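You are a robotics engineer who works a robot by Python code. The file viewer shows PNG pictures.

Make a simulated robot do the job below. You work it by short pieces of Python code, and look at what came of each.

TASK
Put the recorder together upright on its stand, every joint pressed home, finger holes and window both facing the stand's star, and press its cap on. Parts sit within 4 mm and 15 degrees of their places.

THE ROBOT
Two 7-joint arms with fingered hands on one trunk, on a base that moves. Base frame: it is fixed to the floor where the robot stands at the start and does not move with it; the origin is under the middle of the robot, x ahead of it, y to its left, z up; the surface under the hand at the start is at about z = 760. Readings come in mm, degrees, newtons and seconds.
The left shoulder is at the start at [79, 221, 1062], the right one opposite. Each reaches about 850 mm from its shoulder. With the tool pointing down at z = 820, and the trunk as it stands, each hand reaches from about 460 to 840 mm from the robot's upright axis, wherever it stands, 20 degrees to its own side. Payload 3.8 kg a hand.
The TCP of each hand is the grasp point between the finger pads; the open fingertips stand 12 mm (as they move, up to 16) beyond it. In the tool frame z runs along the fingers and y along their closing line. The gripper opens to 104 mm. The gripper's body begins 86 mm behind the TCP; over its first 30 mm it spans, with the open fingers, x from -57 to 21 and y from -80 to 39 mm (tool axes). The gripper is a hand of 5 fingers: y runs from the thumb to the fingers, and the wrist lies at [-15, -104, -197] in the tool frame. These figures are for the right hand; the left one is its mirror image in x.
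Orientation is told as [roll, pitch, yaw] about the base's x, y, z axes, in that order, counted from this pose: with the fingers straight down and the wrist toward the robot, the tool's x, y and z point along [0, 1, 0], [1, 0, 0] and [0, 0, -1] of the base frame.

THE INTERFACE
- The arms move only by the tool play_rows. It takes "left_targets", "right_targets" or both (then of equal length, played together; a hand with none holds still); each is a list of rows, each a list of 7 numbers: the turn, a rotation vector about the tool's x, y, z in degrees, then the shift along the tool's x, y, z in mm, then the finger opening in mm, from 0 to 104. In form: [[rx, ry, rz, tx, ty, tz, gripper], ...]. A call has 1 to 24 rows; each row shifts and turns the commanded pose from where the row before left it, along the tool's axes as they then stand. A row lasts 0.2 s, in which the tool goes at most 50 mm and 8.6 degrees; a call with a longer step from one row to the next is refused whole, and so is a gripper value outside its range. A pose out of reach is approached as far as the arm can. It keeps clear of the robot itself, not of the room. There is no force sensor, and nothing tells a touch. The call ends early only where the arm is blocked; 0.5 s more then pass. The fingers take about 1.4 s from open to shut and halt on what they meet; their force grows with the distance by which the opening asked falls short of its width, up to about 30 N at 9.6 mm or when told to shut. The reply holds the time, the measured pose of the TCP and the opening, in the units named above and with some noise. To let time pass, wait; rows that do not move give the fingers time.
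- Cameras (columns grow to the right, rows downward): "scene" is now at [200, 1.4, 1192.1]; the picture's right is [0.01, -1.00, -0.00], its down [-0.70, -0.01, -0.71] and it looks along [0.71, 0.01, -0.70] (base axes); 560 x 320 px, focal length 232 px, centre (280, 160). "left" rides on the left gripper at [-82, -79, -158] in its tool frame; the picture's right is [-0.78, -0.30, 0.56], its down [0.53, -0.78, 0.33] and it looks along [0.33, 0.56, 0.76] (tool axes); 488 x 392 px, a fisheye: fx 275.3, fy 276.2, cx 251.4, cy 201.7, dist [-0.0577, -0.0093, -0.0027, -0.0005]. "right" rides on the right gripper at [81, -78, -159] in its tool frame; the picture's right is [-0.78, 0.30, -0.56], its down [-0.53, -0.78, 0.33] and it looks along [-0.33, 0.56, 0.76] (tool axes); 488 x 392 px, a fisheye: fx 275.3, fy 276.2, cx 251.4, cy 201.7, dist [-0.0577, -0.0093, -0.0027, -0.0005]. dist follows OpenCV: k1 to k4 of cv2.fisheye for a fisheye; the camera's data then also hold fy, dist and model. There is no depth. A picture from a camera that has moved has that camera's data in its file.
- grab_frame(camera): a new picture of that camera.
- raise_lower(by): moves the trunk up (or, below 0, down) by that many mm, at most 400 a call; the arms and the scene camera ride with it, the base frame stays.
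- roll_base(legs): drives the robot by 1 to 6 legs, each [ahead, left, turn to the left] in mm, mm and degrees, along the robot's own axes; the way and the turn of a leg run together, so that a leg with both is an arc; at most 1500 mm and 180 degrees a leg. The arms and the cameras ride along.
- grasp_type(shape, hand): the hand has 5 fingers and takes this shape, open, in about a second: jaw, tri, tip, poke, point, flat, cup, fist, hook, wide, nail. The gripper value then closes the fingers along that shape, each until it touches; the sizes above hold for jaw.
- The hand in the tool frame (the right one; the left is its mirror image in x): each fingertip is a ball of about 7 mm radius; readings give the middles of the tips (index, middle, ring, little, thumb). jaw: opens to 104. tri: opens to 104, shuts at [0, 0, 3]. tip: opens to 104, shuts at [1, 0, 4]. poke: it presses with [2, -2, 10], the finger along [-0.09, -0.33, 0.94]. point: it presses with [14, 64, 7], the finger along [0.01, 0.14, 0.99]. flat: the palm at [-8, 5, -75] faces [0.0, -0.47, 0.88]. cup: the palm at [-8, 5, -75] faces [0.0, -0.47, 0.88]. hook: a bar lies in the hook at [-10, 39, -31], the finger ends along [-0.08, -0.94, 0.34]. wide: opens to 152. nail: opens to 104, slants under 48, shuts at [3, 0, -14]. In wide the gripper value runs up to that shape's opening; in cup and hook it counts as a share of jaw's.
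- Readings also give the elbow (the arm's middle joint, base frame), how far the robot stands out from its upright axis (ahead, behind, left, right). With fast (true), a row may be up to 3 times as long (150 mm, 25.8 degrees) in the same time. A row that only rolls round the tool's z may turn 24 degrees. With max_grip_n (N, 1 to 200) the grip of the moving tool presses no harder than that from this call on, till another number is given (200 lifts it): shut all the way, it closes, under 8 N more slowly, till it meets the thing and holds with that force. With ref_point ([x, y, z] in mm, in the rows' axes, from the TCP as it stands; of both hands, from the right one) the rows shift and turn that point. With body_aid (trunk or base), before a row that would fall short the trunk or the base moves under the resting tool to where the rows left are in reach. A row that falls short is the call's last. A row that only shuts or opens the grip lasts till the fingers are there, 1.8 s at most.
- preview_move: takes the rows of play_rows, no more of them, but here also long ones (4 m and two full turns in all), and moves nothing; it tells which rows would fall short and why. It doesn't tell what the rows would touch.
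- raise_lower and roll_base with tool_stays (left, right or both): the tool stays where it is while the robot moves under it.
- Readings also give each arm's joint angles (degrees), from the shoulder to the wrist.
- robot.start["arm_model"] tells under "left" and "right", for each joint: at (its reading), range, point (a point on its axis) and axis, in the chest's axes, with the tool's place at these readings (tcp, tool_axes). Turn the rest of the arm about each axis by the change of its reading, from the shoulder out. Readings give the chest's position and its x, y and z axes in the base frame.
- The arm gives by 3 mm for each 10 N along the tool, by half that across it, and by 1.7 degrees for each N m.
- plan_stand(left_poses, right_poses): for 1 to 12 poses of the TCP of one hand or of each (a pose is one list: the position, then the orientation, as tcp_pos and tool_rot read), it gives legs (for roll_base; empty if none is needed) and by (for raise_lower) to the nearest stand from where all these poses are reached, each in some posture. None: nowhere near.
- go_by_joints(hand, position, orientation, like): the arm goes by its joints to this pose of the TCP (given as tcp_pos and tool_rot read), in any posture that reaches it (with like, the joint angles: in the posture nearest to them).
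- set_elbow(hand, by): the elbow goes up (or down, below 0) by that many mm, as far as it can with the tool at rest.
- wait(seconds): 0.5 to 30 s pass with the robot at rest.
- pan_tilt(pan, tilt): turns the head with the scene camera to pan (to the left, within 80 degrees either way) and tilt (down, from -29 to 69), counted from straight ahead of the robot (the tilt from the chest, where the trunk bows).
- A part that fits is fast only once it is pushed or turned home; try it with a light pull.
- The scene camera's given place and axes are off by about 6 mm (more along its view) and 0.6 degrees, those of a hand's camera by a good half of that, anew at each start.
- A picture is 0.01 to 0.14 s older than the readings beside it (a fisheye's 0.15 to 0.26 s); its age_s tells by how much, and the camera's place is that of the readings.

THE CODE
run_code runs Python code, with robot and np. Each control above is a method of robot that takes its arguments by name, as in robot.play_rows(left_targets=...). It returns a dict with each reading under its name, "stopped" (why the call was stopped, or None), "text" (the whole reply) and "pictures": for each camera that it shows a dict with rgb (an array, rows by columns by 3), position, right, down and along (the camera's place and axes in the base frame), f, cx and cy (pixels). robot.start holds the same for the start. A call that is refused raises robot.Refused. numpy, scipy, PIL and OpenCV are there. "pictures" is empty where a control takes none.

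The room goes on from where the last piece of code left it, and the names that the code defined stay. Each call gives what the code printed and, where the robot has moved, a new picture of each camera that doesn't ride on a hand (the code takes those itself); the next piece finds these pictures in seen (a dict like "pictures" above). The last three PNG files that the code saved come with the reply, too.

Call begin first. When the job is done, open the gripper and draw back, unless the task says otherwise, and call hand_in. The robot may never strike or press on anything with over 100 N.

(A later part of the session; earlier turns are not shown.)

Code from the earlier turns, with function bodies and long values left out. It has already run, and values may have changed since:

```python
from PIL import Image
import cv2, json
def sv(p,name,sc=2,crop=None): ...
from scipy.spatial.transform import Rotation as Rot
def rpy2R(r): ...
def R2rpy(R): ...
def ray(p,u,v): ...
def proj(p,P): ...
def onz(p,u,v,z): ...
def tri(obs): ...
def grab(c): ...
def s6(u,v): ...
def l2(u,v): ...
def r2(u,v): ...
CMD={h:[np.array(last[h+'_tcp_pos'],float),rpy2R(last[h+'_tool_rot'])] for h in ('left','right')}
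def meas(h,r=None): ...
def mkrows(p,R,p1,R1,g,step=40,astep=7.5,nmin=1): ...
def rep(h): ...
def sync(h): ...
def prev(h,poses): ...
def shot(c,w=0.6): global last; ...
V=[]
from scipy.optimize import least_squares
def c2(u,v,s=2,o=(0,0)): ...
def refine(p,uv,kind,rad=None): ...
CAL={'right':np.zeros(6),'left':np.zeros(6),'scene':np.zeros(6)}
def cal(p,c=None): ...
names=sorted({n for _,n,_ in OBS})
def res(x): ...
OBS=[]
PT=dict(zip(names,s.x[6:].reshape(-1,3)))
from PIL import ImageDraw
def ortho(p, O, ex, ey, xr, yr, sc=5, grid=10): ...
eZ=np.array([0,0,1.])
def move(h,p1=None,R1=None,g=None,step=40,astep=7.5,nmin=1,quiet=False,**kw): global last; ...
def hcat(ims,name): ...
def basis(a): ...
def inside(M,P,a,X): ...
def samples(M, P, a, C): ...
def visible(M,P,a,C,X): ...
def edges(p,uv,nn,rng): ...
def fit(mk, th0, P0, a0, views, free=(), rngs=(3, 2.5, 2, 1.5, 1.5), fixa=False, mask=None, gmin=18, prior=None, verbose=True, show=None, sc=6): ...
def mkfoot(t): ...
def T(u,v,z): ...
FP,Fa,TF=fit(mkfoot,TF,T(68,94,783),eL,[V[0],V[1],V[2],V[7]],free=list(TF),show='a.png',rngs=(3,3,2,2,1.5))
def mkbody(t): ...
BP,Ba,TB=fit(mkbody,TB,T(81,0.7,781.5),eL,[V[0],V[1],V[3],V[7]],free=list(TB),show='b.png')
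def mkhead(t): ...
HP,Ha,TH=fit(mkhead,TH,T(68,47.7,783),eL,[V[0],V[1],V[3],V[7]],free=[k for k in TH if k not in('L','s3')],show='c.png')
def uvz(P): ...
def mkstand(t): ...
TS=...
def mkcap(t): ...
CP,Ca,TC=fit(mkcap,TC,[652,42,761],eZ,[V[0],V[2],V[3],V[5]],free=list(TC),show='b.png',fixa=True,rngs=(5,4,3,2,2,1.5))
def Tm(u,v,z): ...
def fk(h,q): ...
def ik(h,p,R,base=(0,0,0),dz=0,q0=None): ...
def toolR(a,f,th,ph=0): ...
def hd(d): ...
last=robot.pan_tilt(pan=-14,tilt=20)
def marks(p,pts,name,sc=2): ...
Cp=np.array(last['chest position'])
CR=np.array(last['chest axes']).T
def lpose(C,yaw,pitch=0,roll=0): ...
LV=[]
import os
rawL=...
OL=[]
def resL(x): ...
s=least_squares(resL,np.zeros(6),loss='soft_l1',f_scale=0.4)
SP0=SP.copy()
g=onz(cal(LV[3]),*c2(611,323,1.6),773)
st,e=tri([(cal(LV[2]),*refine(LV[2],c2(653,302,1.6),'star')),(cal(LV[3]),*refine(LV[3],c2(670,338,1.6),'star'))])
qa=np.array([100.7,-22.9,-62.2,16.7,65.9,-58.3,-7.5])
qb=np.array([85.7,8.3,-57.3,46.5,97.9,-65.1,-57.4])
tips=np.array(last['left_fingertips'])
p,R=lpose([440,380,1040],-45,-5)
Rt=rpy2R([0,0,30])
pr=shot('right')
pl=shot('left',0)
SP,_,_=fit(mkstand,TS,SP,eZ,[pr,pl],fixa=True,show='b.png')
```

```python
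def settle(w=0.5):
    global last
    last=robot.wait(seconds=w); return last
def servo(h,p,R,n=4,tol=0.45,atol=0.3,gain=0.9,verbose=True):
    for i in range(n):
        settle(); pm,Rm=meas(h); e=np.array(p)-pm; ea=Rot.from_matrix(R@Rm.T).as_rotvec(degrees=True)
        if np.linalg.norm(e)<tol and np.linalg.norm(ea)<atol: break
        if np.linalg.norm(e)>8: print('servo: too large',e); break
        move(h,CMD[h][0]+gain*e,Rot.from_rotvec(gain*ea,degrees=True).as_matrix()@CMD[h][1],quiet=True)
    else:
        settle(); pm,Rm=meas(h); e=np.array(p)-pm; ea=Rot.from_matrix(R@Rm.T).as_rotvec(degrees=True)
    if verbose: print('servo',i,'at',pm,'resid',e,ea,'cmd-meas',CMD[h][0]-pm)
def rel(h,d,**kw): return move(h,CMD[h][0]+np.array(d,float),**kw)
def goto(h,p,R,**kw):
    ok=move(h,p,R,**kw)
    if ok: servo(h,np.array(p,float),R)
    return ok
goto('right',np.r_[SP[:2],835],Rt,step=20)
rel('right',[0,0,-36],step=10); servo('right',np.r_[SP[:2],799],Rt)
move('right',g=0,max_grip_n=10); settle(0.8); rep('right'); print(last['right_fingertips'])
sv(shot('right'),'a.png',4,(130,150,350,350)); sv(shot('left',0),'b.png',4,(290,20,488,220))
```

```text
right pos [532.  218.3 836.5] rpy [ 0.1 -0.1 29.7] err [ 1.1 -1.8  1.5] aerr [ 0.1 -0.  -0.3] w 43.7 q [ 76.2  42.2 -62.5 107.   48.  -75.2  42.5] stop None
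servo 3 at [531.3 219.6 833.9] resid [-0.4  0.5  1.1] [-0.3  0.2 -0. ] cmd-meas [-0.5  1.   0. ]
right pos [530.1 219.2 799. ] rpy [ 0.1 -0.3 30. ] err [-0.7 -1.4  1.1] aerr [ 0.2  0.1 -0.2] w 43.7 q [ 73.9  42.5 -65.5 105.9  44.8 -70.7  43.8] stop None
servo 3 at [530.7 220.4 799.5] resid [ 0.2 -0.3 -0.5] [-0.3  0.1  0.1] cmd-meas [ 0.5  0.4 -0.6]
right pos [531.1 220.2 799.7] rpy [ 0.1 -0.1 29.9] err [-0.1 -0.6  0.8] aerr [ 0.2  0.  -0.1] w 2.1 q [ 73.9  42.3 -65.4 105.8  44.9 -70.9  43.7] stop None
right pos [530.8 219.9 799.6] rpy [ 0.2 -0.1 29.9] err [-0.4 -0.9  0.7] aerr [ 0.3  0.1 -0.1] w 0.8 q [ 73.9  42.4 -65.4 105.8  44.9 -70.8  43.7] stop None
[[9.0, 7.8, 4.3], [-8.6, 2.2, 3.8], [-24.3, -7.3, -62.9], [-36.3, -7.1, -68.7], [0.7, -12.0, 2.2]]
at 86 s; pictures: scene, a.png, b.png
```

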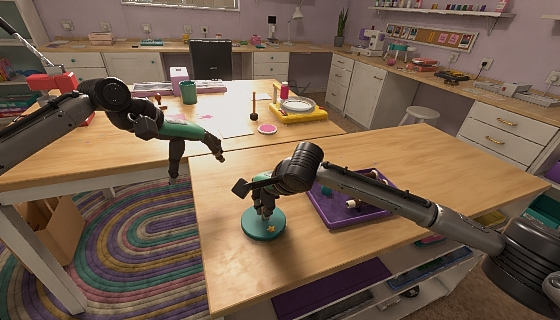

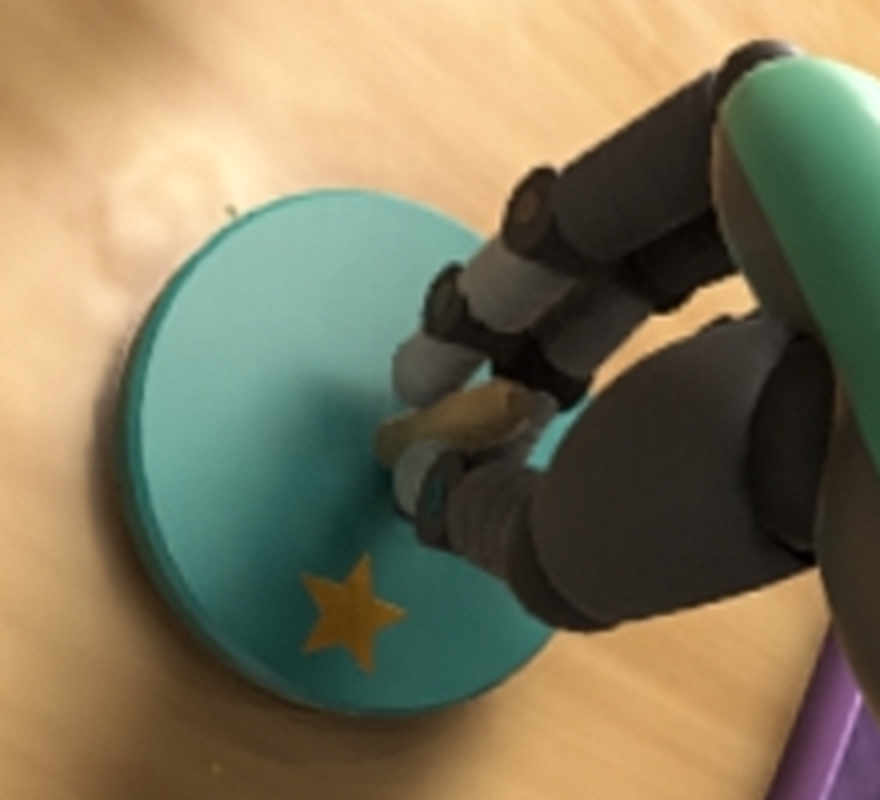

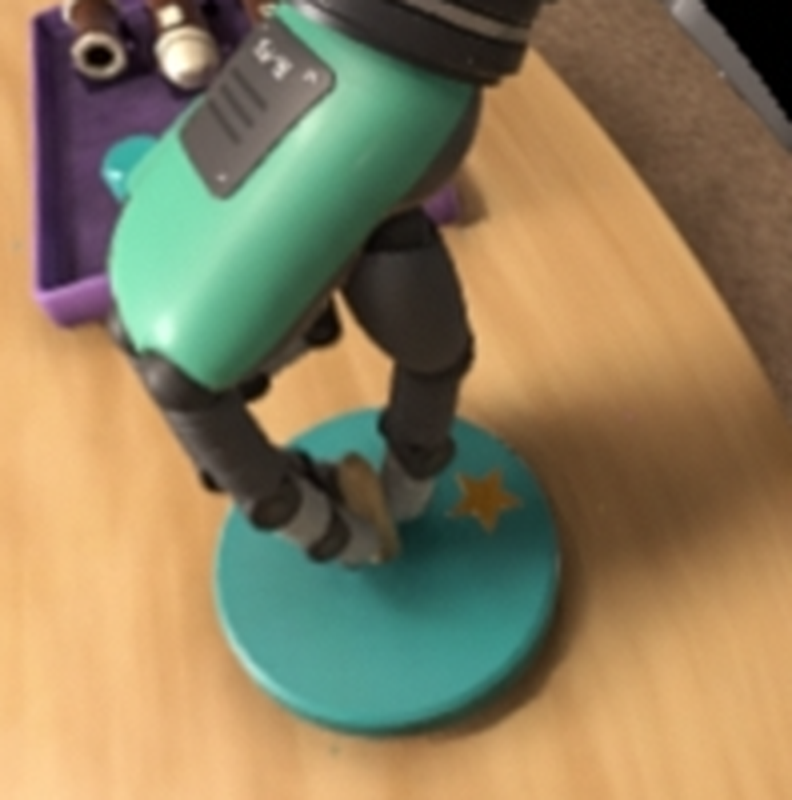

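```python
dS=(SP0-SP)*[1,1,0]; dS/=np.linalg.norm(dS)
rel('right',5*dS,step=2.5); pl=shot('left'); rep('right'); print(last['right_fingertips'])
def mkdisc(t): return dict(prof=[(-14,t['R']),(0,t['R']),(0.01,1)],sil=[],circ=[(0,t['R'],'all')])
P_,_,_=fit(mkdisc,TS,SP+3*dS,eZ,[pl],prior=[30,30,.3,.01,.01],show='a.png'); print(P_-SP)
```

```text
right pos [530.9 217.4 800. ] rpy [ 0.   0.  30.1] err [-2.2  1.2  1.1] aerr [0.1 0.  0.1] w 0.8 q [ 73.9  42.8 -65.2 105.9  45.4 -70.8  43. ] stop None
right pos [531.2 216.9 799.9] rpy [-0.1  0.  30. ] err [-1.9  0.7  1. ] aerr [-0. -0.  0.] w 0.0 q [ 73.9  42.8 -65.2 105.9  45.4 -70.8  43.1] stop None
[[8.9, 8.2, 3.8], [-9.1, -0.8, 2.0], [-24.8, -3.8, -65.3], [-37.4, -5.4, -69.9], [-0.2, -9.9, 2.4]]
P [528.8 225.1 777.9] a [0.0, -0.0, 1.0] n [24] med 0.12 sd [0.33, 0.61, 0.87, 0.01, 0.01] {}
[-2.1  4.9  6.4]
at 88 s; pictures: scene, a.png
```

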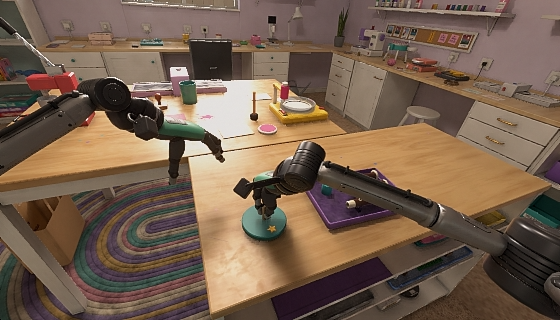

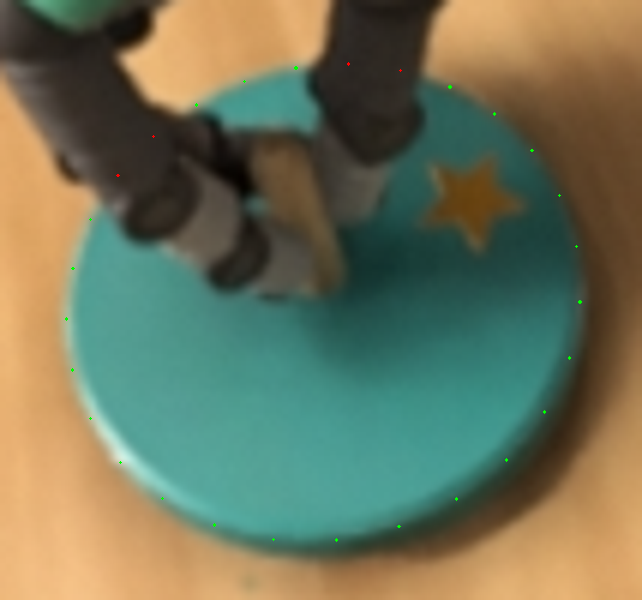

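```python
def starpos(p,guess):
    q=cal(p); uv=refine(q,proj(q,guess),'star',11); return onz(q,*uv,772.5)
print('before',st,'now',starpos(pl,st))
rel('right',5*dS,step=2.5); pl=shot('left'); rep('right'); print(last['right_fingertips'])
print(starpos(pl,st+5*dS)); sv(pl,'b.png',4,(290,20,488,220)); sv(shot('right',0),'a.png',4,(130,150,350,350))
```

```text
before [500.7 198.7 772.1] now [501.6 199.8 772.5]
right pos [532.7 213.7 800.5] rpy [ 0.  -0.1 30.1] err [-2.4  2.1  1.6] aerr [ 0.1 -0.   0.1] w 0.0 q [ 73.8  43.4 -64.9 105.9  45.8 -70.5  42.5] stop None
right pos [532.6 213.6 800.6] rpy [ 0.  -0.1 30.1] err [-2.5  2.   1.7] aerr [ 0.1 -0.   0.1] w 0.0 q [ 73.8  43.4 -64.9 105.9  45.8 -70.5  42.5] stop None
[[9.0, 8.4, 5.3], [-10.4, -3.0, 1.8], [-24.8, -3.8, -65.3], [-37.4, -5.4, -69.9], [-0.2, -9.9, 2.4]]
[503.8 195.6 772.5]
at 89 s; pictures: scene, b.png, a.png
```

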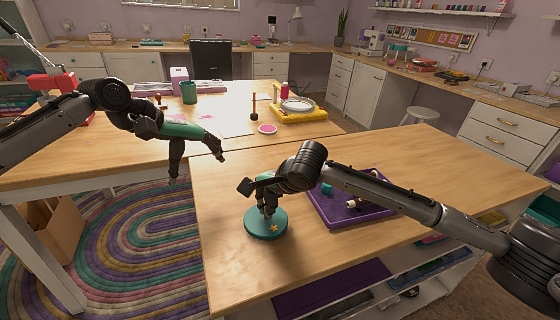

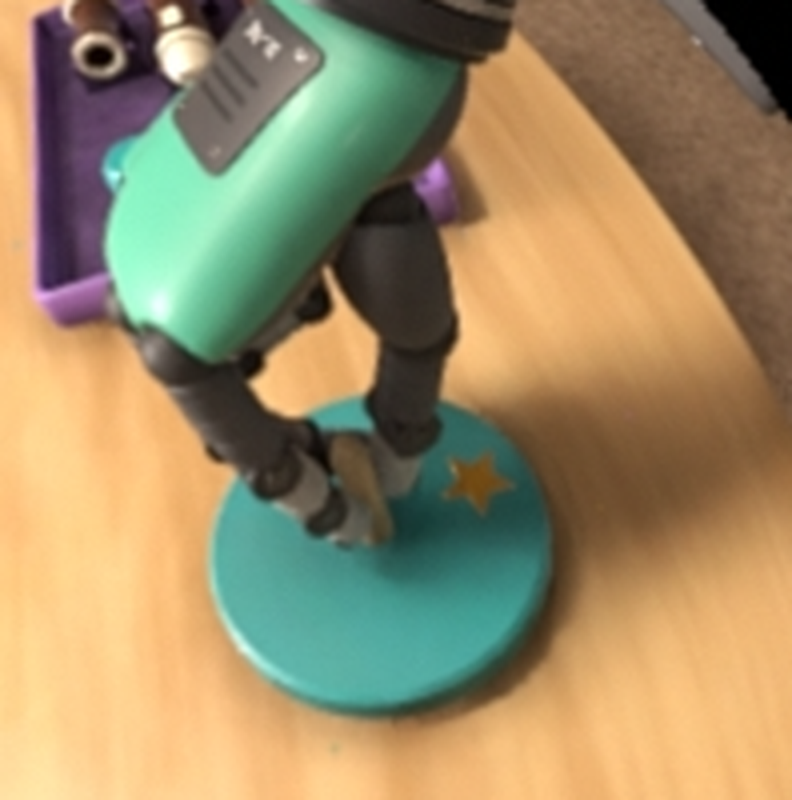

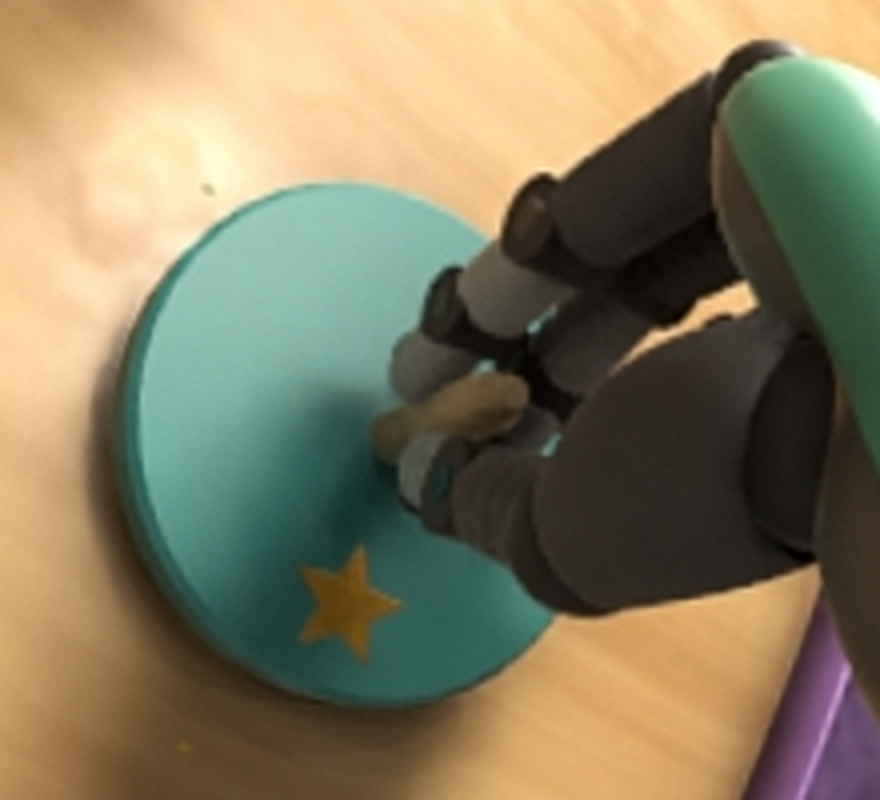

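```python
move('right',CMD['right'][0]+29*dS,rpy2R([0,0,24]),step=3); settle(); rep('right'); print(last['right_fingertips'])
print(starpos(shot('left',0),st+34*dS))
rel('right',meas('right')[0]-CMD['right'][0])
move('right',g=40,nmin=1); settle()
rel('right',[0,0,50],step=12); rel('right',[0,0,50],step=25)
pr=shot('right');pl=shot('left',0)
SP1=SP.copy()
SP,_,_=fit(mkstand,TS,SP1+34*dS,eZ,[pr,pl],fixa=True,show='b.png',rngs=(5,4,3,2,1.5))
stR=starpos(pr,SP+36*hd(210));stL=starpos(pl,SP+36*hd(210)); print(stR,stL,[np.degrees(np.arctan2(*(s_-SP)[[1,0]]))%360 for s_ in (stR,stL)],np.linalg.norm(SP-SP0),np.linalg.norm(SP-SP1))
```

```text
right pos [546.5 185.1 800. ] rpy [ 0.3  0.1 24.3] err [0.2 0.2 1.1] aerr [0.2 0.2 0.3] w 0.0 q [ 72.8  46.2 -63.5 106.4  44.8 -71.5  45.9] stop None
right pos [546.6 185.1 799.9] rpy [ 0.3  0.1 24.3] err [0.3 0.2 1. ] aerr [0.2 0.2 0.3] w 0.0 q [ 72.8  46.2 -63.5 106.4  44.8 -71.5  45.9] stop None
[[9.6, 8.0, 4.7], [-10.4, -3.0, 1.8], [-24.8, -3.8, -65.3], [-37.4, -5.4, -69.9], [0.3, -9.3, 2.6]]
[514.5 171.7 772.5]
right pos [546.7 185.2 800.1] rpy [ 0.3  0.1 24.3] err [0.1 0.1 0.2] aerr [0.2 0.2 0.3] w 0.0 q [ 72.8  46.1 -63.5 106.3  44.9 -71.6  45.9] stop None
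right pos [547.9 184.  800.1] rpy [ 0.1  0.2 24.1] err [ 1.3 -1.1  0.2] aerr [0.  0.2 0.1] w 40.8 q [ 72.9  46.2 -63.4 106.2  44.9 -71.8  45.8] stop None
right pos [546.4 183.7 851.9] rpy [ 0.1  0.2 24.1] err [-0.2 -1.4  2. ] aerr [0.  0.2 0.1] w 41.0 q [ 77.1  45.9 -60.1 107.5  49.4 -77.6  44.2] stop None
right pos [544.6 183.  901.8] rpy [ 0.1  0.2 24.1] err [-2.  -2.1  1.9] aerr [0.  0.2 0.1] w 41.0 q [ 82.   45.1 -58.1 107.2  53.8 -82.6  43.1] stop None
P [545.6 188.9 774.3] a [0.0, -0.0, 1.0] n [70, 70] med 0.22 sd [0.18, 0.15, 0.51, 0.01, 0.01] {}
[514.4 171.2 772.5] [515.1 170.  772.5] [np.float64(209.59410174014815), np.float64(211.8217577751111)] 29.59572021156337 34.55955877667585
at 98 s; pictures: scene, b.png
```

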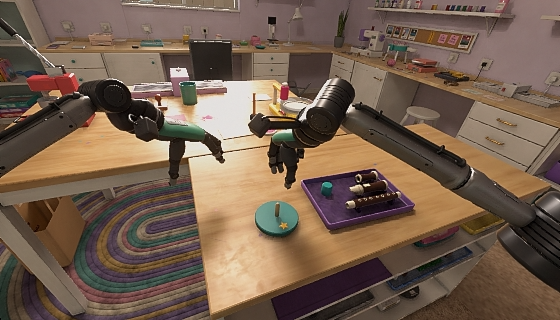

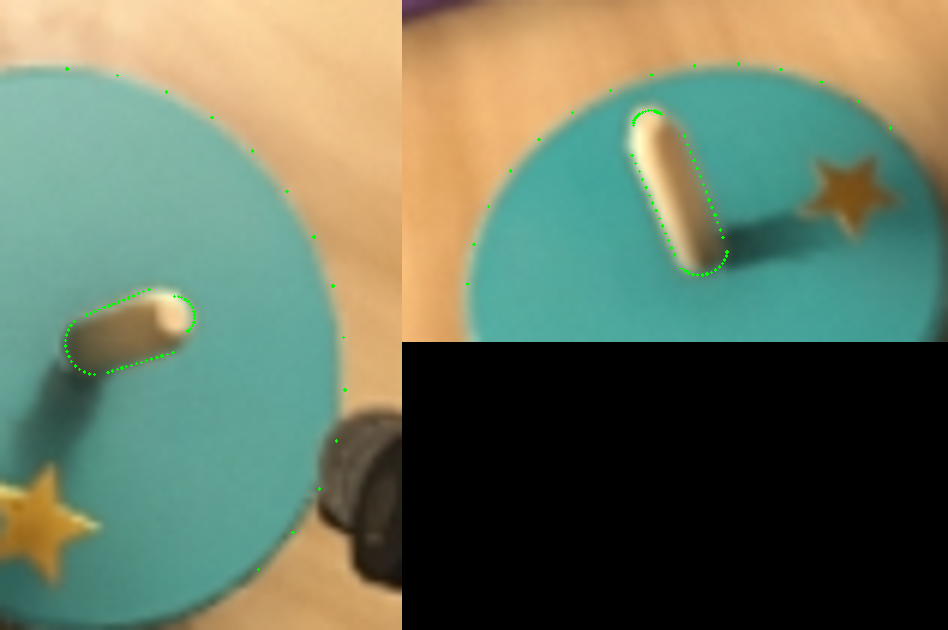

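```python
aT=hd(109.1)
RF=toolR(aT,eZ,25,6); GF=T(31.8,93.8,782.5); pF=GF-3.5*RF[:,2]
print(ik('right',pF,RF)[:2])
move('right',[620,20,920],toolR(aT,eZ,12,3),g=34,step=35)
goto('right',pF+[0,0,60],RF,step=25)
pr=shot('right'); sv(pr,'a.png',4,(130,150,350,350))
def nohand(vi,q,X,uv,s):
    im=q['rgb'].astype(float); ok=np.ones(len(uv),bool)
    return ok
P_,a_,_=fit(mkfoot,TF,FP,Fa,[pr],show='b.png',prior=[30,30,.3,10,.3]); print(uvz(P_),uvz(P_+62*a_))
```

```text
(array([ 78.3,  49.3, -62.3,  68.3,  43.8, -63.6,   6.7]), np.float64(0.0007372987979593214))
right pos [620.   17.2 919.5] rpy [-11.7   3.3  19.1] err [ 0.  -2.8 -0.5] aerr [ 0.2  0.4 -0. ] w 34.8 q [ 85.5  57.  -56.5  96.5  56.6 -83.1  23.3] stop None
right pos [714.6 -83.  845.3] rpy [-25.    6.   19.3] err [ 1.  -3.4 -0.4] aerr [0.  0.  0.2] w 34.8 q [ 84.6  51.  -62.8  70.5  47.5 -69.3   4.2] stop None
servo 3 at [713.6 -78.9 845.3] resid [ 0.  -0.7  0.4] [ 0.  -0.   0.3] cmd-meas [-0.2  1.   0. ]
P [ 725.7 -117.8  782.8] a [-0.3308, 0.9437, 0.0079] n [96] med 0.27 sd [0.53, 0.62, 0.8, 0.32, 0.46] {}
[ 70.4  92.9 782.8] [  8.4  92.9 783.3]
at 107 s; pictures: scene, a.png, b.png
```

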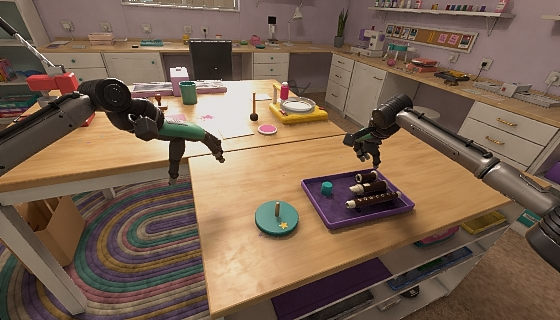

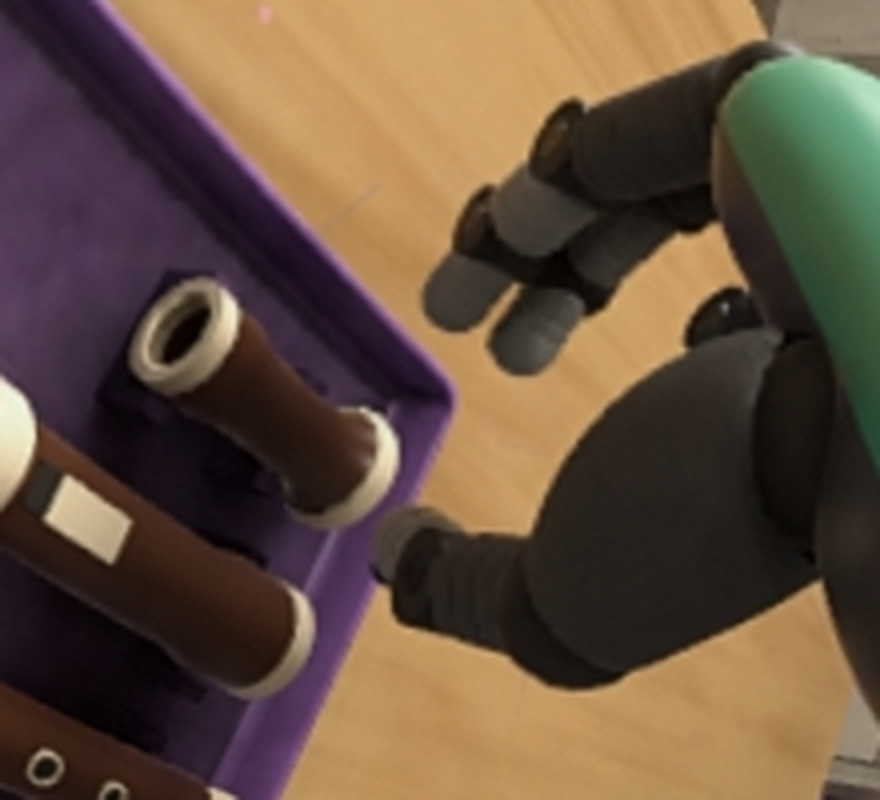

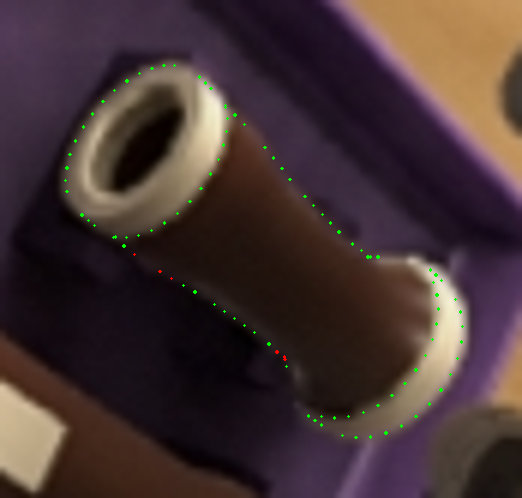

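```python
q=cal(pr)
for n in names:
    uv=proj(q,PT[n])
    if n in('star','pur') or not(8<uv[0]<480 and 8<uv[1]<384): continue
    k='hole' if n[0]=='h' else 'dot'; u2=refine(q,uv,k,6); print(n,uv,u2-uv,uvz(onz(q,*u2,PT[n][2]))-uvz(PT[n]))
marks(pr,PT.values(),'a.png',2.5)
for mk,t,P,a in[(mkhead,TH,HP,Ha),(mkbody,TB,BP,Ba),(mkcap,TC,CP,eZ),(mkfoot,TF,FP,Fa)]:
    P_,a_,_=fit(mk,t,P,a,[pr],prior=[30,30,.02,10,.02],verbose=False); print(uvz(P_)-uvz(P))
```

```text
bl [215.3 301.2] [7.3 2.4] [13.3  2.3  0. ]
bs [241.2 140.3] [1.3 1.8] [3.1 0.1 0. ]
h0 [ 57.8 295.1] [3. 4.] [ 3.1 -1.2  0. ]
h1 [ 77.3 307.5] [2.5 2.1] [ 2.4 -0.4  0. ]
h2 [ 97.7 319.1] [3.4 3.4] [ 3.6 -1.1  0. ]
h3 [119.8 330.4] [3.5 3.1] [ 4. -1.  0.]
h4 [137.2 338.7] [3.6 2.2] [ 4.1 -0.5  0. ]
h5 [155.  345.9] [2.8 2.2] [ 3.7 -0.9  0. ]
h6 [169.9 351.9] [2.7 1.9] [ 3.9 -0.9  0. ]
teal [123.  97.] [1.3 2.6] [ 2.6 -0.6  0. ]
[ 3.6 -0.9  0. ]
[ 3.3 -0.8  0. ]
[ 2.7 -0.6  0. ]
[ 3.3 -0.5  0. ]
at 107 s; pictures: a.png
```

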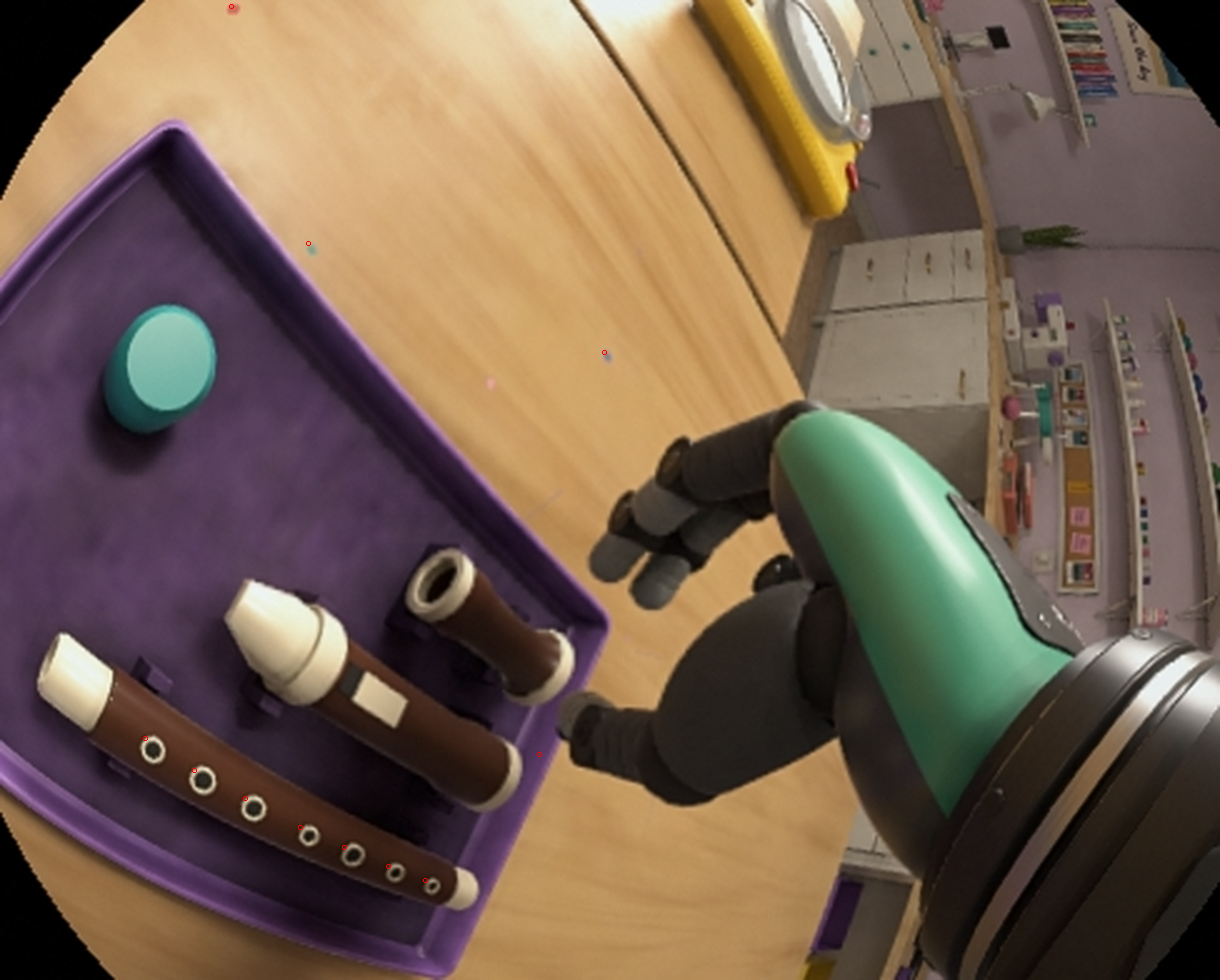

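```python
V2=[pr]
rel('right',[0,0,50],step=25)
for p,R in [([650,-70,900],rpy2R([0,0,15])),([660,-40,900],rpy2R([0,-25,10])),([640,-30,890],toolR(aT,eZ,55,0)),([540,110,900],toolR(eZ,hd(205),30))]:
    q,e,_,_=ik('right',np.array(p,float),R); print(q,e)
    if e<1 and move('right',p,R,step=30): V2.append(shot('right',0.8))
    else: break
ims=[]
for p in V2[1:]:
    marks(p,PT.values(),'t.png',1.6); ims.append(Image.open('t.png').copy())
os.remove('t.png'); hcat(ims[:2],'a.png');hcat(ims[2:],'b.png')
```

```text
right pos [716.1 -80.2 893.8] rpy [-25.    6.1  18.9] err [ 2.7 -2.3 -1.5] aerr [0.2 0.1 0.1] w 34.8 q [ 89.   49.9 -60.7  69.7  48.1 -74.8   1.7] stop None
[ 82.9  67.9 -57.3  87.   71.6 -66.8  15.9] 0.001457606903589182
right pos [649.2 -73.  901. ] rpy [-0.1  0.  15.1] err [-0.8 -3.   1. ] aerr [-0.1 -0.   0.1] w 34.8 q [ 78.   66.8 -50.8  86.8  69.7 -68.5  14.7] stop None
[ 59.5  75.2 -44.5 105.9  40.9 -43.7  46.2] 0.0015418668962853567
right pos [660.7 -40.3 901.1] rpy [ -0.1 -25.1  10. ] err [ 0.7 -0.3  1.1] aerr [-0.1 -0.1 -0. ] w 34.8 q [ 64.1  76.2 -50.2 105.6  40.8 -42.4  47.7] stop None
[ 86.7  54.1 -76.5 102.3  17.3 -90.   21.2] 0.003112301538448611
right pos [640.4 -29.7 889.4] rpy [-55.1  -0.1  19.1] err [ 0.4  0.3 -0.6] aerr [-0.1 -0.1 -0. ] w 34.8 q [ 79.8  53.1 -68.  102.5  13.7 -90.8  17.5] stop None
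[ 24.4  15.7 -23.2 130.5 -33.5 -90.6 115. ] 0.007947516812325289
right pos [540.2 107.7 901.3] rpy [ 60.4   0.3 -65.1] err [ 0.2 -2.3  1.3] aerr [ 0.4 -0.2 -0.1] w 34.8 q [  44.9   43.6  -45.   130.8  -12.2 -102.1  142.9] stop None
at 119 s; pictures: scene, a.png, b.png
```

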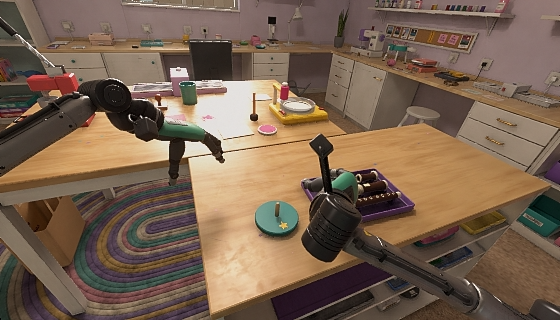

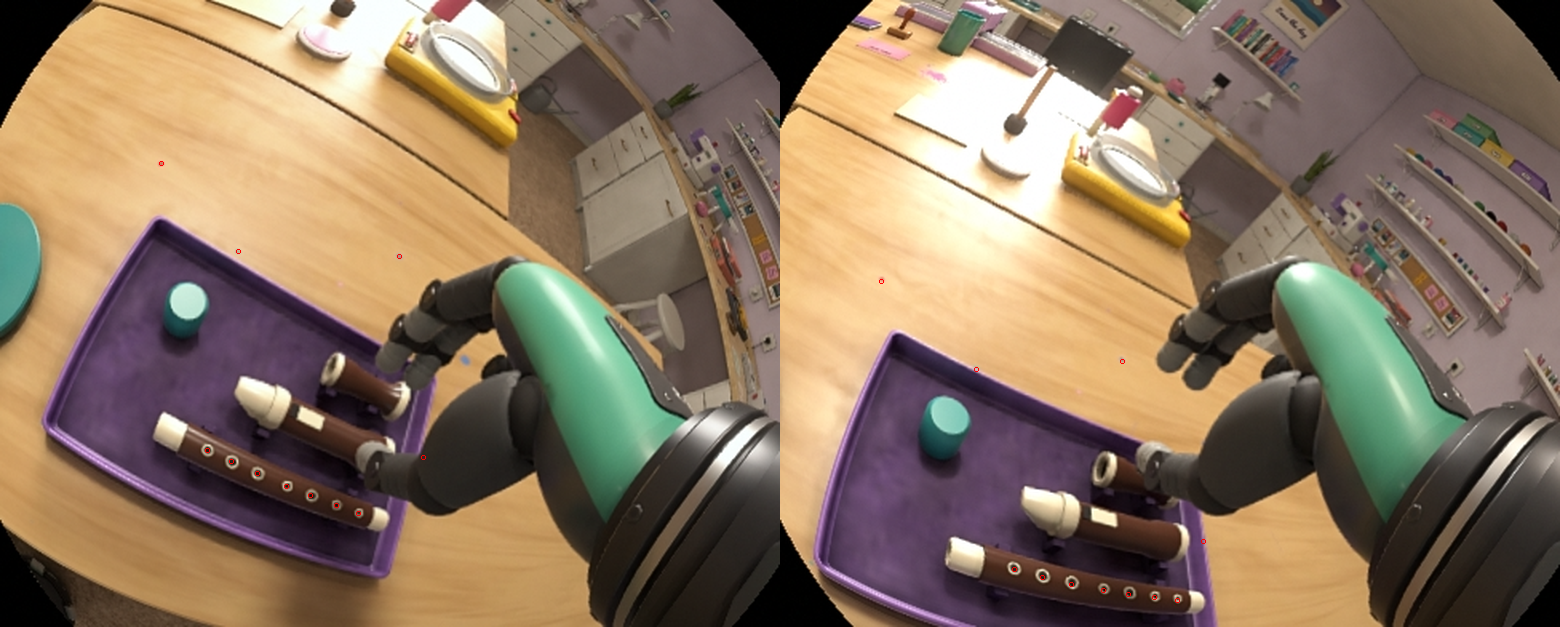

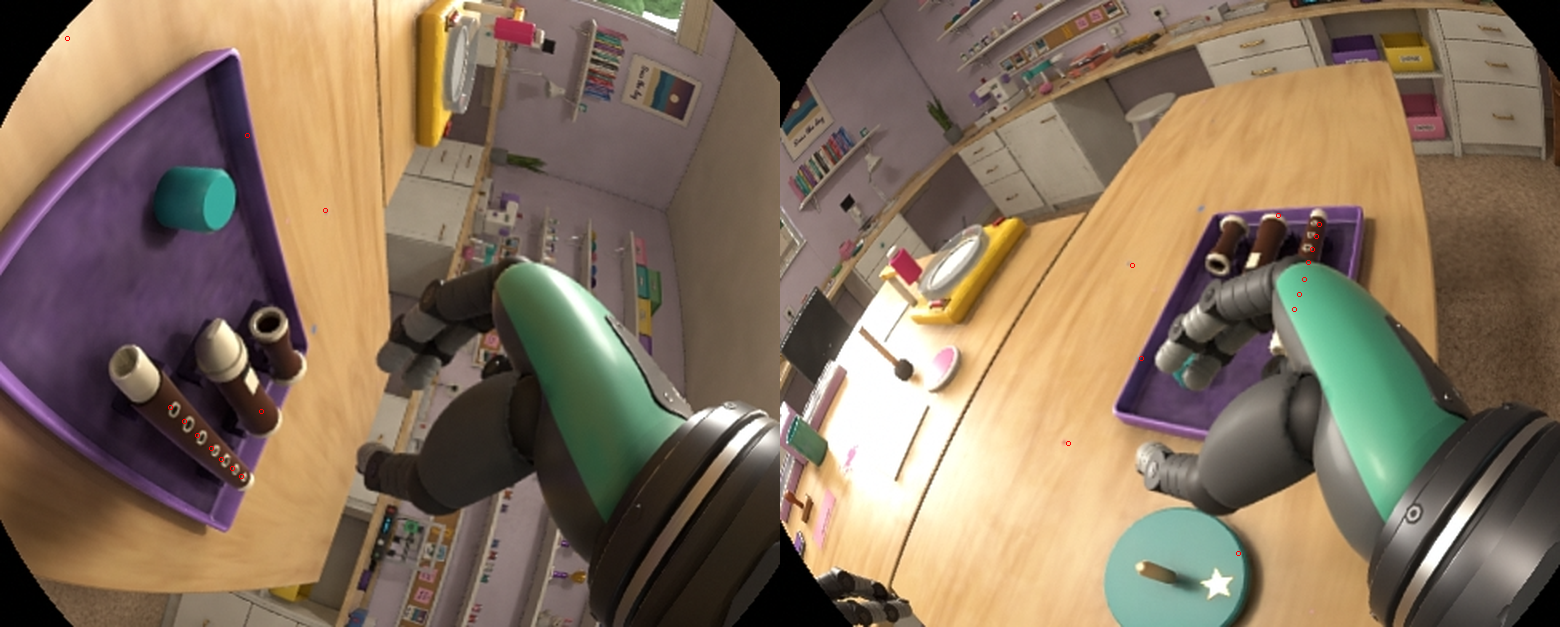

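```python
from scipy.signal import fftconvolve
def patch(q,X,half=9,sc=4):
    g=np.arange(-half*sc,half*sc+1)/sc; A,B=np.meshgrid(g,g); P=X+np.stack([A,B,0*A],-1)
    uv=proj(q,P).astype(np.float32); return cv2.remap(q['rgb'].astype(np.float32),uv[...,0],uv[...,1],cv2.INTER_CUBIC),A,B
def findhole(p,X):
    q=cal(p); im,A,B=patch(q,X,10); g=np.minimum(im[...,2],170); r=np.hypot(A,B)[20:-20,20:-20]
    k=np.exp(-((r-2.9)/0.7)**2); k/=k.sum(); c=(r<1.5)*1.;c/=c.sum(); o=(r>4.2)&(r<5); k=k-0.6*c-0.4*o/o.sum()
    s=fftconvolve(g,k,mode='valid'); w=np.clip(s-0.8*s.max(),0,None); a=A[20:-20,20:-20];b=B[20:-20,20:-20]
    return proj(q,X+[(w*a).sum()/w.sum(),(w*b).sum()/w.sum(),0]),s.max()
def finddot(p,X):
    q=cal(p); im,A,B=patch(q,X,8); ch=im/im.sum(2,keepdims=True).clip(1); w=np.linalg.norm(ch-np.median(ch.reshape(-1,3),0),axis=2)*(np.hypot(A,B)<7)
    w=cv2.GaussianBlur(w,(0,0),2); mx=w.max(); w=np.clip(w-0.6*mx,0,None); c=np.array([(w*A).sum(),(w*B).sum()])/w.sum()
    sp=np.sqrt((w*((A-c[0])**2+(B-c[1])**2)).sum()/w.sum())
    return proj(q,X+[*c,0]),mx,sp
want={0:['red','teal','bs']+[f'h{i}' for i in range(7)],1:['red','teal','bs']+[f'h{i}' for i in range(7)],2:['red','bs']+[f'h{i}' for i in range(7)],3:['red','bs']+[f'h{i}' for i in range(5)],4:['red','bs','h4','h5']}
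O2=[]
for i,ns in want.items():
    for n in ns:
        if n[0]=='h': uv,sc_=findhole(V2[i],PT[n]); ok=sc_>12; sp=0
        else: uv,sc_,sp=finddot(V2[i],PT[n]); ok=sp<2.2
        print(i,n,uv-proj(cal(V2[i]),PT[n]),round(float(sc_),2),round(float(sp),1),ok,end=' | ')
        if ok: O2.append((V2[i],n,uv))
    print()
ALL=OBS+O2+OL
def res2(x):
    X=x[15:].reshape(-1,3); r=[]; Rz=Rot.from_euler('z',x[14],degrees=True).as_matrix()
    for j,(p,n,uv) in enumerate(ALL):
        P=X[names.index(n)]
        if j>=len(OBS): P=Rz@(P-[600,0,0])+[600+x[12],x[13],0]
        r.append(proj(cal(p,x[:6] if p['cam']=='right' else x[6:12]),P)-uv)
    return np.concatenate(r+[x[:3]/30,x[3:6]/3,x[6:9]/30,x[9:12]/3,x[12:14]/5,x[14:15]/.5])
x0=np.r_[CAL['right'],CAL['left'],0,0,0,np.array([PT[n] for n in names]).ravel()]
s=least_squares(res2,x0,loss='soft_l1',f_scale=0.4); print(np.round(s.x[:15],2).tolist(),np.std(s.fun))
r_=s.fun[:2*len(ALL)].reshape(-1,2)
for lab,vs in (('V',V),('V2',V2),('L',LV)):
    for i,v in enumerate(vs):
        m=[j for j,o in enumerate(ALL) if o[0] is v]
        if m: print(lab,i,r_[m].mean(0),r_[m].std(0))
print({n:(s.x[15:].reshape(-1,3)[i]-PT[n]).round(1).tolist() for i,n in enumerate(names)})
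```

```text
0 red [ 0.5 -3.5] 20.62 2.3 False | 0 teal [1.3 2.6] 0.1 0.9 True | 0 bs [1.3 1.8] 0.12 1.5 True | 0 h0 [2.9 4.5] 106.92 0.0 True | 0 h1 [3.4 4.2] 81.94 0.0 True | 0 h2 [3.3 3.9] 92.29 0.0 True | 0 h3 [3.4 3.5] 89.09 0.0 True | 0 h4 [3.6 2.8] 59.53 0.0 True | 0 h5 [2.8 2.7] 67.74 0.0 True | 0 h6 [2.7 2.2] 48.58 0.0 True | 
1 red [0.1 0.2] 0.1 1.2 True | 1 teal [-0.1  0.5] 0.04 1.7 True | 1 bs [ 0.  -0.2] 0.08 1.7 True | 1 h0 [0.2 0.1] 98.18 0.0 True | 1 h1 [0.6 0.2] 79.46 0.0 True | 1 h2 [0.4 0.1] 84.09 0.0 True | 1 h3 [0.7 0.1] 89.31 0.0 True | 1 h4 [0.8 0. ] 66.74 0.0 True | 1 h5 [0.4 0. ] 58.76 0.0 True | 1 h6 [ 0.3 -0.2] 49.86 0.0 True | 
2 red [ 0.3 -1. ] 0.08 1.2 True | 2 bs [ 0.3 -1.1] 0.07 1.9 True | 2 h0 [ 0.2 -0.9] 108.57 0.0 True | 2 h1 [ 0.5 -0.9] 83.02 0.0 True | 2 h2 [ 0.6 -0.9] 82.0 0.0 True | 2 h3 [ 0.8 -1. ] 76.04 0.0 True | 2 h4 [ 1.  -1.2] 62.38 0.0 True | 2 h5 [ 0.5 -0.9] 86.35 0.0 True | 2 h6 [ 0.6 -1. ] 60.48 0.0 True | 
code28:13: RuntimeWarning: invalid value encountered in divide
  w=cv2.GaussianBlur(w,(0,0),2); mx=w.max(); w=np.clip(w-0.6*mx,0,None); c=np.array([(w*A).sum(),(w*B).sum()])/w.sum()
3 red [nan nan] 0.0 nan False | 3 bs [0.5 1.3] 0.03 2.2 True | 3 h0 [2.9 1.7] 75.14 0.0 True | 3 h1 [3.  1.7] 56.78 0.0 True | 3 h2 [2.8 1.4] 65.55 0.0 True | 3 h3 [2.6 1.2] 54.32 0.0 True | 3 h4 [2.4 0.8] 54.26 0.0 True | 
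4 red [-2.3 -0.8] 0.05 1.1 True | 4 bs [-1.6 -0.3] 0.04 1.6 True | 4 h4 [-2.4 -1.2] 36.08 0.0 True | 4 h5 [-2.8 -0.5] 26.74 0.0 True | 
[0.74, -4.02, -5.86, 0.14, 0.38, 0.29, -5.96, 0.48, 2.34, 0.17, 0.37, -0.26, 0.16, -0.66, 0.08] 0.38518633679231323
V 0 [0.1 0.1] [0.2 0.1]
V 1 [-0.  -0.3] [0.2 0.2]
V 2 [-0.5 -0.1] [0.3 0.2]
V 3 [-0.1  0.3] [0.3 0.3]
V 4 [0.1 0. ] [0.3 0.2]
V 5 [-0. -0.] [0.1 0.1]
V 7 [ 0.4 -0. ] [0.3 0.2]
V2 0 [-0.5 -1.1] [0.2 0.5]
V2 1 [0.1 0.1] [0.1 0.1]
V2 2 [0.3 0.1] [0.3 0.3]
V2 3 [0.  0.7] [0.1 0.2]
V2 4 [-0.2 -0.3] [0.3 0.3]
L 0 [0.1 0.1] [0.2 0.1]
L 1 [-0.  -0.1] [0.1 0.1]
L 2 [-0.1  0.2] [0.1 0.2]
L 3 [ 0.1 -0. ] [0.1 0.1]
{'bl': [0.7, 0.1, 3.3], 'bs': [0.4, -0.5, 3.4], 'h0': [1.0, 0.2, 2.8], 'h1': [1.0, 0.1, 3.0], 'h2': [1.0, 0.1, 3.1], 'h3': [0.9, 0.1, 3.2], 'h4': [1.0, 0.1, 3.4], 'h5': [0.7, 0.2, 3.3], 'h6': [0.7, 0.2, 3.4], 'pk2': [1.7, 0.7, 1.0], 'pur': [1.3, 0.4, 1.3], 'red': [1.1, -0.4, 2.5], 'star': [1.1, 0.3, 1.7], 'teal': [0.6, -0.9, 2.9]}
at 119 s; pictures: none, as the robot has not moved
```

```python
views=[]
for o in ALL:
    if not any(o[0] is v for v in views): views.append(o[0])
vid=[[k for k,v in enumerate(views) if v is o[0]][0] for o in ALL]; nid=[names.index(o[1]) for o in ALL]; UV=np.array([o[2] for o in ALL]); vid=np.array(vid);nid=np.array(nid)
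nP=len(names)
def res3(x,sf=0.002):
    X=x[14:14+3*nP].reshape(-1,3); dv=x[14+3*nP:].reshape(-1,6); r=np.zeros((len(ALL),2))
    for k,v in enumerate(views):
        R_=v['cam']=='right'; q=cal(v,(x[:6] if R_ else x[6:12])+dv[k]); f=1+x[12 if R_ else 13]; q['f']*=f;q['fy']*=f
        r[vid==k]=proj(q,X[nid[vid==k]])-UV[vid==k]
    return np.r_[r.ravel()/0.25,x[:3]/4,x[3:6]/.4,x[6:9]/4,x[9:12]/.4,x[12:14]/sf,(dv/[.4,.4,.4,.08,.08,.08]).ravel()]
x0=np.r_[s.x[:12],0,0,s.x[15:],np.zeros(6*len(views))]
for sf in (0.02,1e-5):
    s3=least_squares(res3,x0,args=(sf,),loss='soft_l1',f_scale=2,x_scale='jac'); print(np.round(s3.x[:14],3).tolist(),s3.cost); print(np.round(np.sqrt(np.diag(np.linalg.inv(s3.jac.T@s3.jac)))[:14],3).tolist())
    X=s3.x[14:14+3*nP].reshape(-1,3); print({n:round(X[i,2],1).item() for i,n in enumerate(names)})
print(np.round(s3.x[14+3*nP:].reshape(-1,6)*[1,1,1,10,10,10],1))
CALold=dict(CAL)
CAL['right']=s3.x[:6].copy();CAL['left']=s3.x[6:12].copy(); PT=dict(zip(names,X))
p=V2[4]; tips=np.array(last['right_fingertips'])[[0,1,4]]; W=p['tp']+tips@p['tR'].T
im=Image.fromarray(p['rgb']).crop((200,180,330,330)).resize((130*7,150*7),Image.BICUBIC); d=ImageDraw.Draw(im)
for c,col in((CALold['right'],'red'),(CAL['right'],'lime')):
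    q=cal(p,c)
    for w in W:
        u,v=(proj(q,w)+.5-[200,180])*7; r=7*275*7/np.linalg.norm(w-q['position']); d.ellipse([u-r,v-r,u+r,v+r],outline=col)
im.save('a.png')
```

```text
[1.85, -3.392, -5.914, 0.191, 0.188, 0.347, -5.799, -0.386, 2.189, -0.009, 0.288, -0.14, -0.002, -0.003] 55.067734825050735
[0.54, 0.506, 0.833, 0.076, 0.077, 0.077, 0.775, 0.901, 1.62, 0.149, 0.125, 0.107, 0.002, 0.004]
{'bl': 759.7, 'bs': 759.4, 'h0': 797.1, 'h1': 797.0, 'h2': 796.7, 'h3': 796.3, 'h4': 796.1, 'h5': 795.8, 'h6': 795.7, 'pk2': 759.8, 'pur': 759.9, 'red': 760.3, 'star': 775.7, 'teal': 760.6}
[1.851, -3.354, -6.465, 0.201, 0.18, 0.344, -5.885, -0.113, 1.179, 0.048, 0.312, -0.136, -0.0, -0.0] 55.72833444537288
[0.538, 0.505, 0.56, 0.075, 0.076, 0.077, 0.753, 0.841, 0.723, 0.133, 0.122, 0.106, 0.0, 0.0]
{'bl': 759.6, 'bs': 759.5, 'h0': 797.2, 'h1': 797.0, 'h2': 796.7, 'h3': 796.3, 'h4': 796.1, 'h5': 795.8, 'h6': 795.7, 'pk2': 759.4, 'pur': 759.5, 'red': 760.2, 'star': 775.5, 'teal': 760.6}
[[ 0.1 -0.   0.2 -0.   0.  -0.8]
 [-0.  -0.2 -0.1  0.2  0.  -0.4]
 [-0.  -0.1 -0.3 -0.2 -0.1  0.4]
 [ 0.3  0.5 -0.5 -0.1 -0.4 -0.2]
 [ 0.2  0.4  0.3  0.   0.1 -0.1]
 [ 0.  -0.1  0.1  0.3  0.2 -0.2]
 [ 0.1 -0.1 -0.1  0.1  0.4  0.1]
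 [-0.8 -1.   0.2  0.1 -0.3  0.8]
 [-0.   0.  -0.2 -0.1 -0.1  0.5]
 [-0.1  0.1  0.9 -0.3 -0.2 -0.2]
 [ 0.   0.4 -0.4 -0.5  0.4  0. ]
 [ 0.1 -0.1 -0.   0.6  0.1  0.1]
 [-0.   0.  -0.3  0.1  0.1  0.1]
 [ 0.  -0.   0.2  0.   0.2 -0.1]
 [ 0.  -0.   0.1 -0.  -0.  -0.1]
 [-0.1  0.  -0.  -0.1 -0.2  0.1]]
at 119 s; pictures: a.png
```

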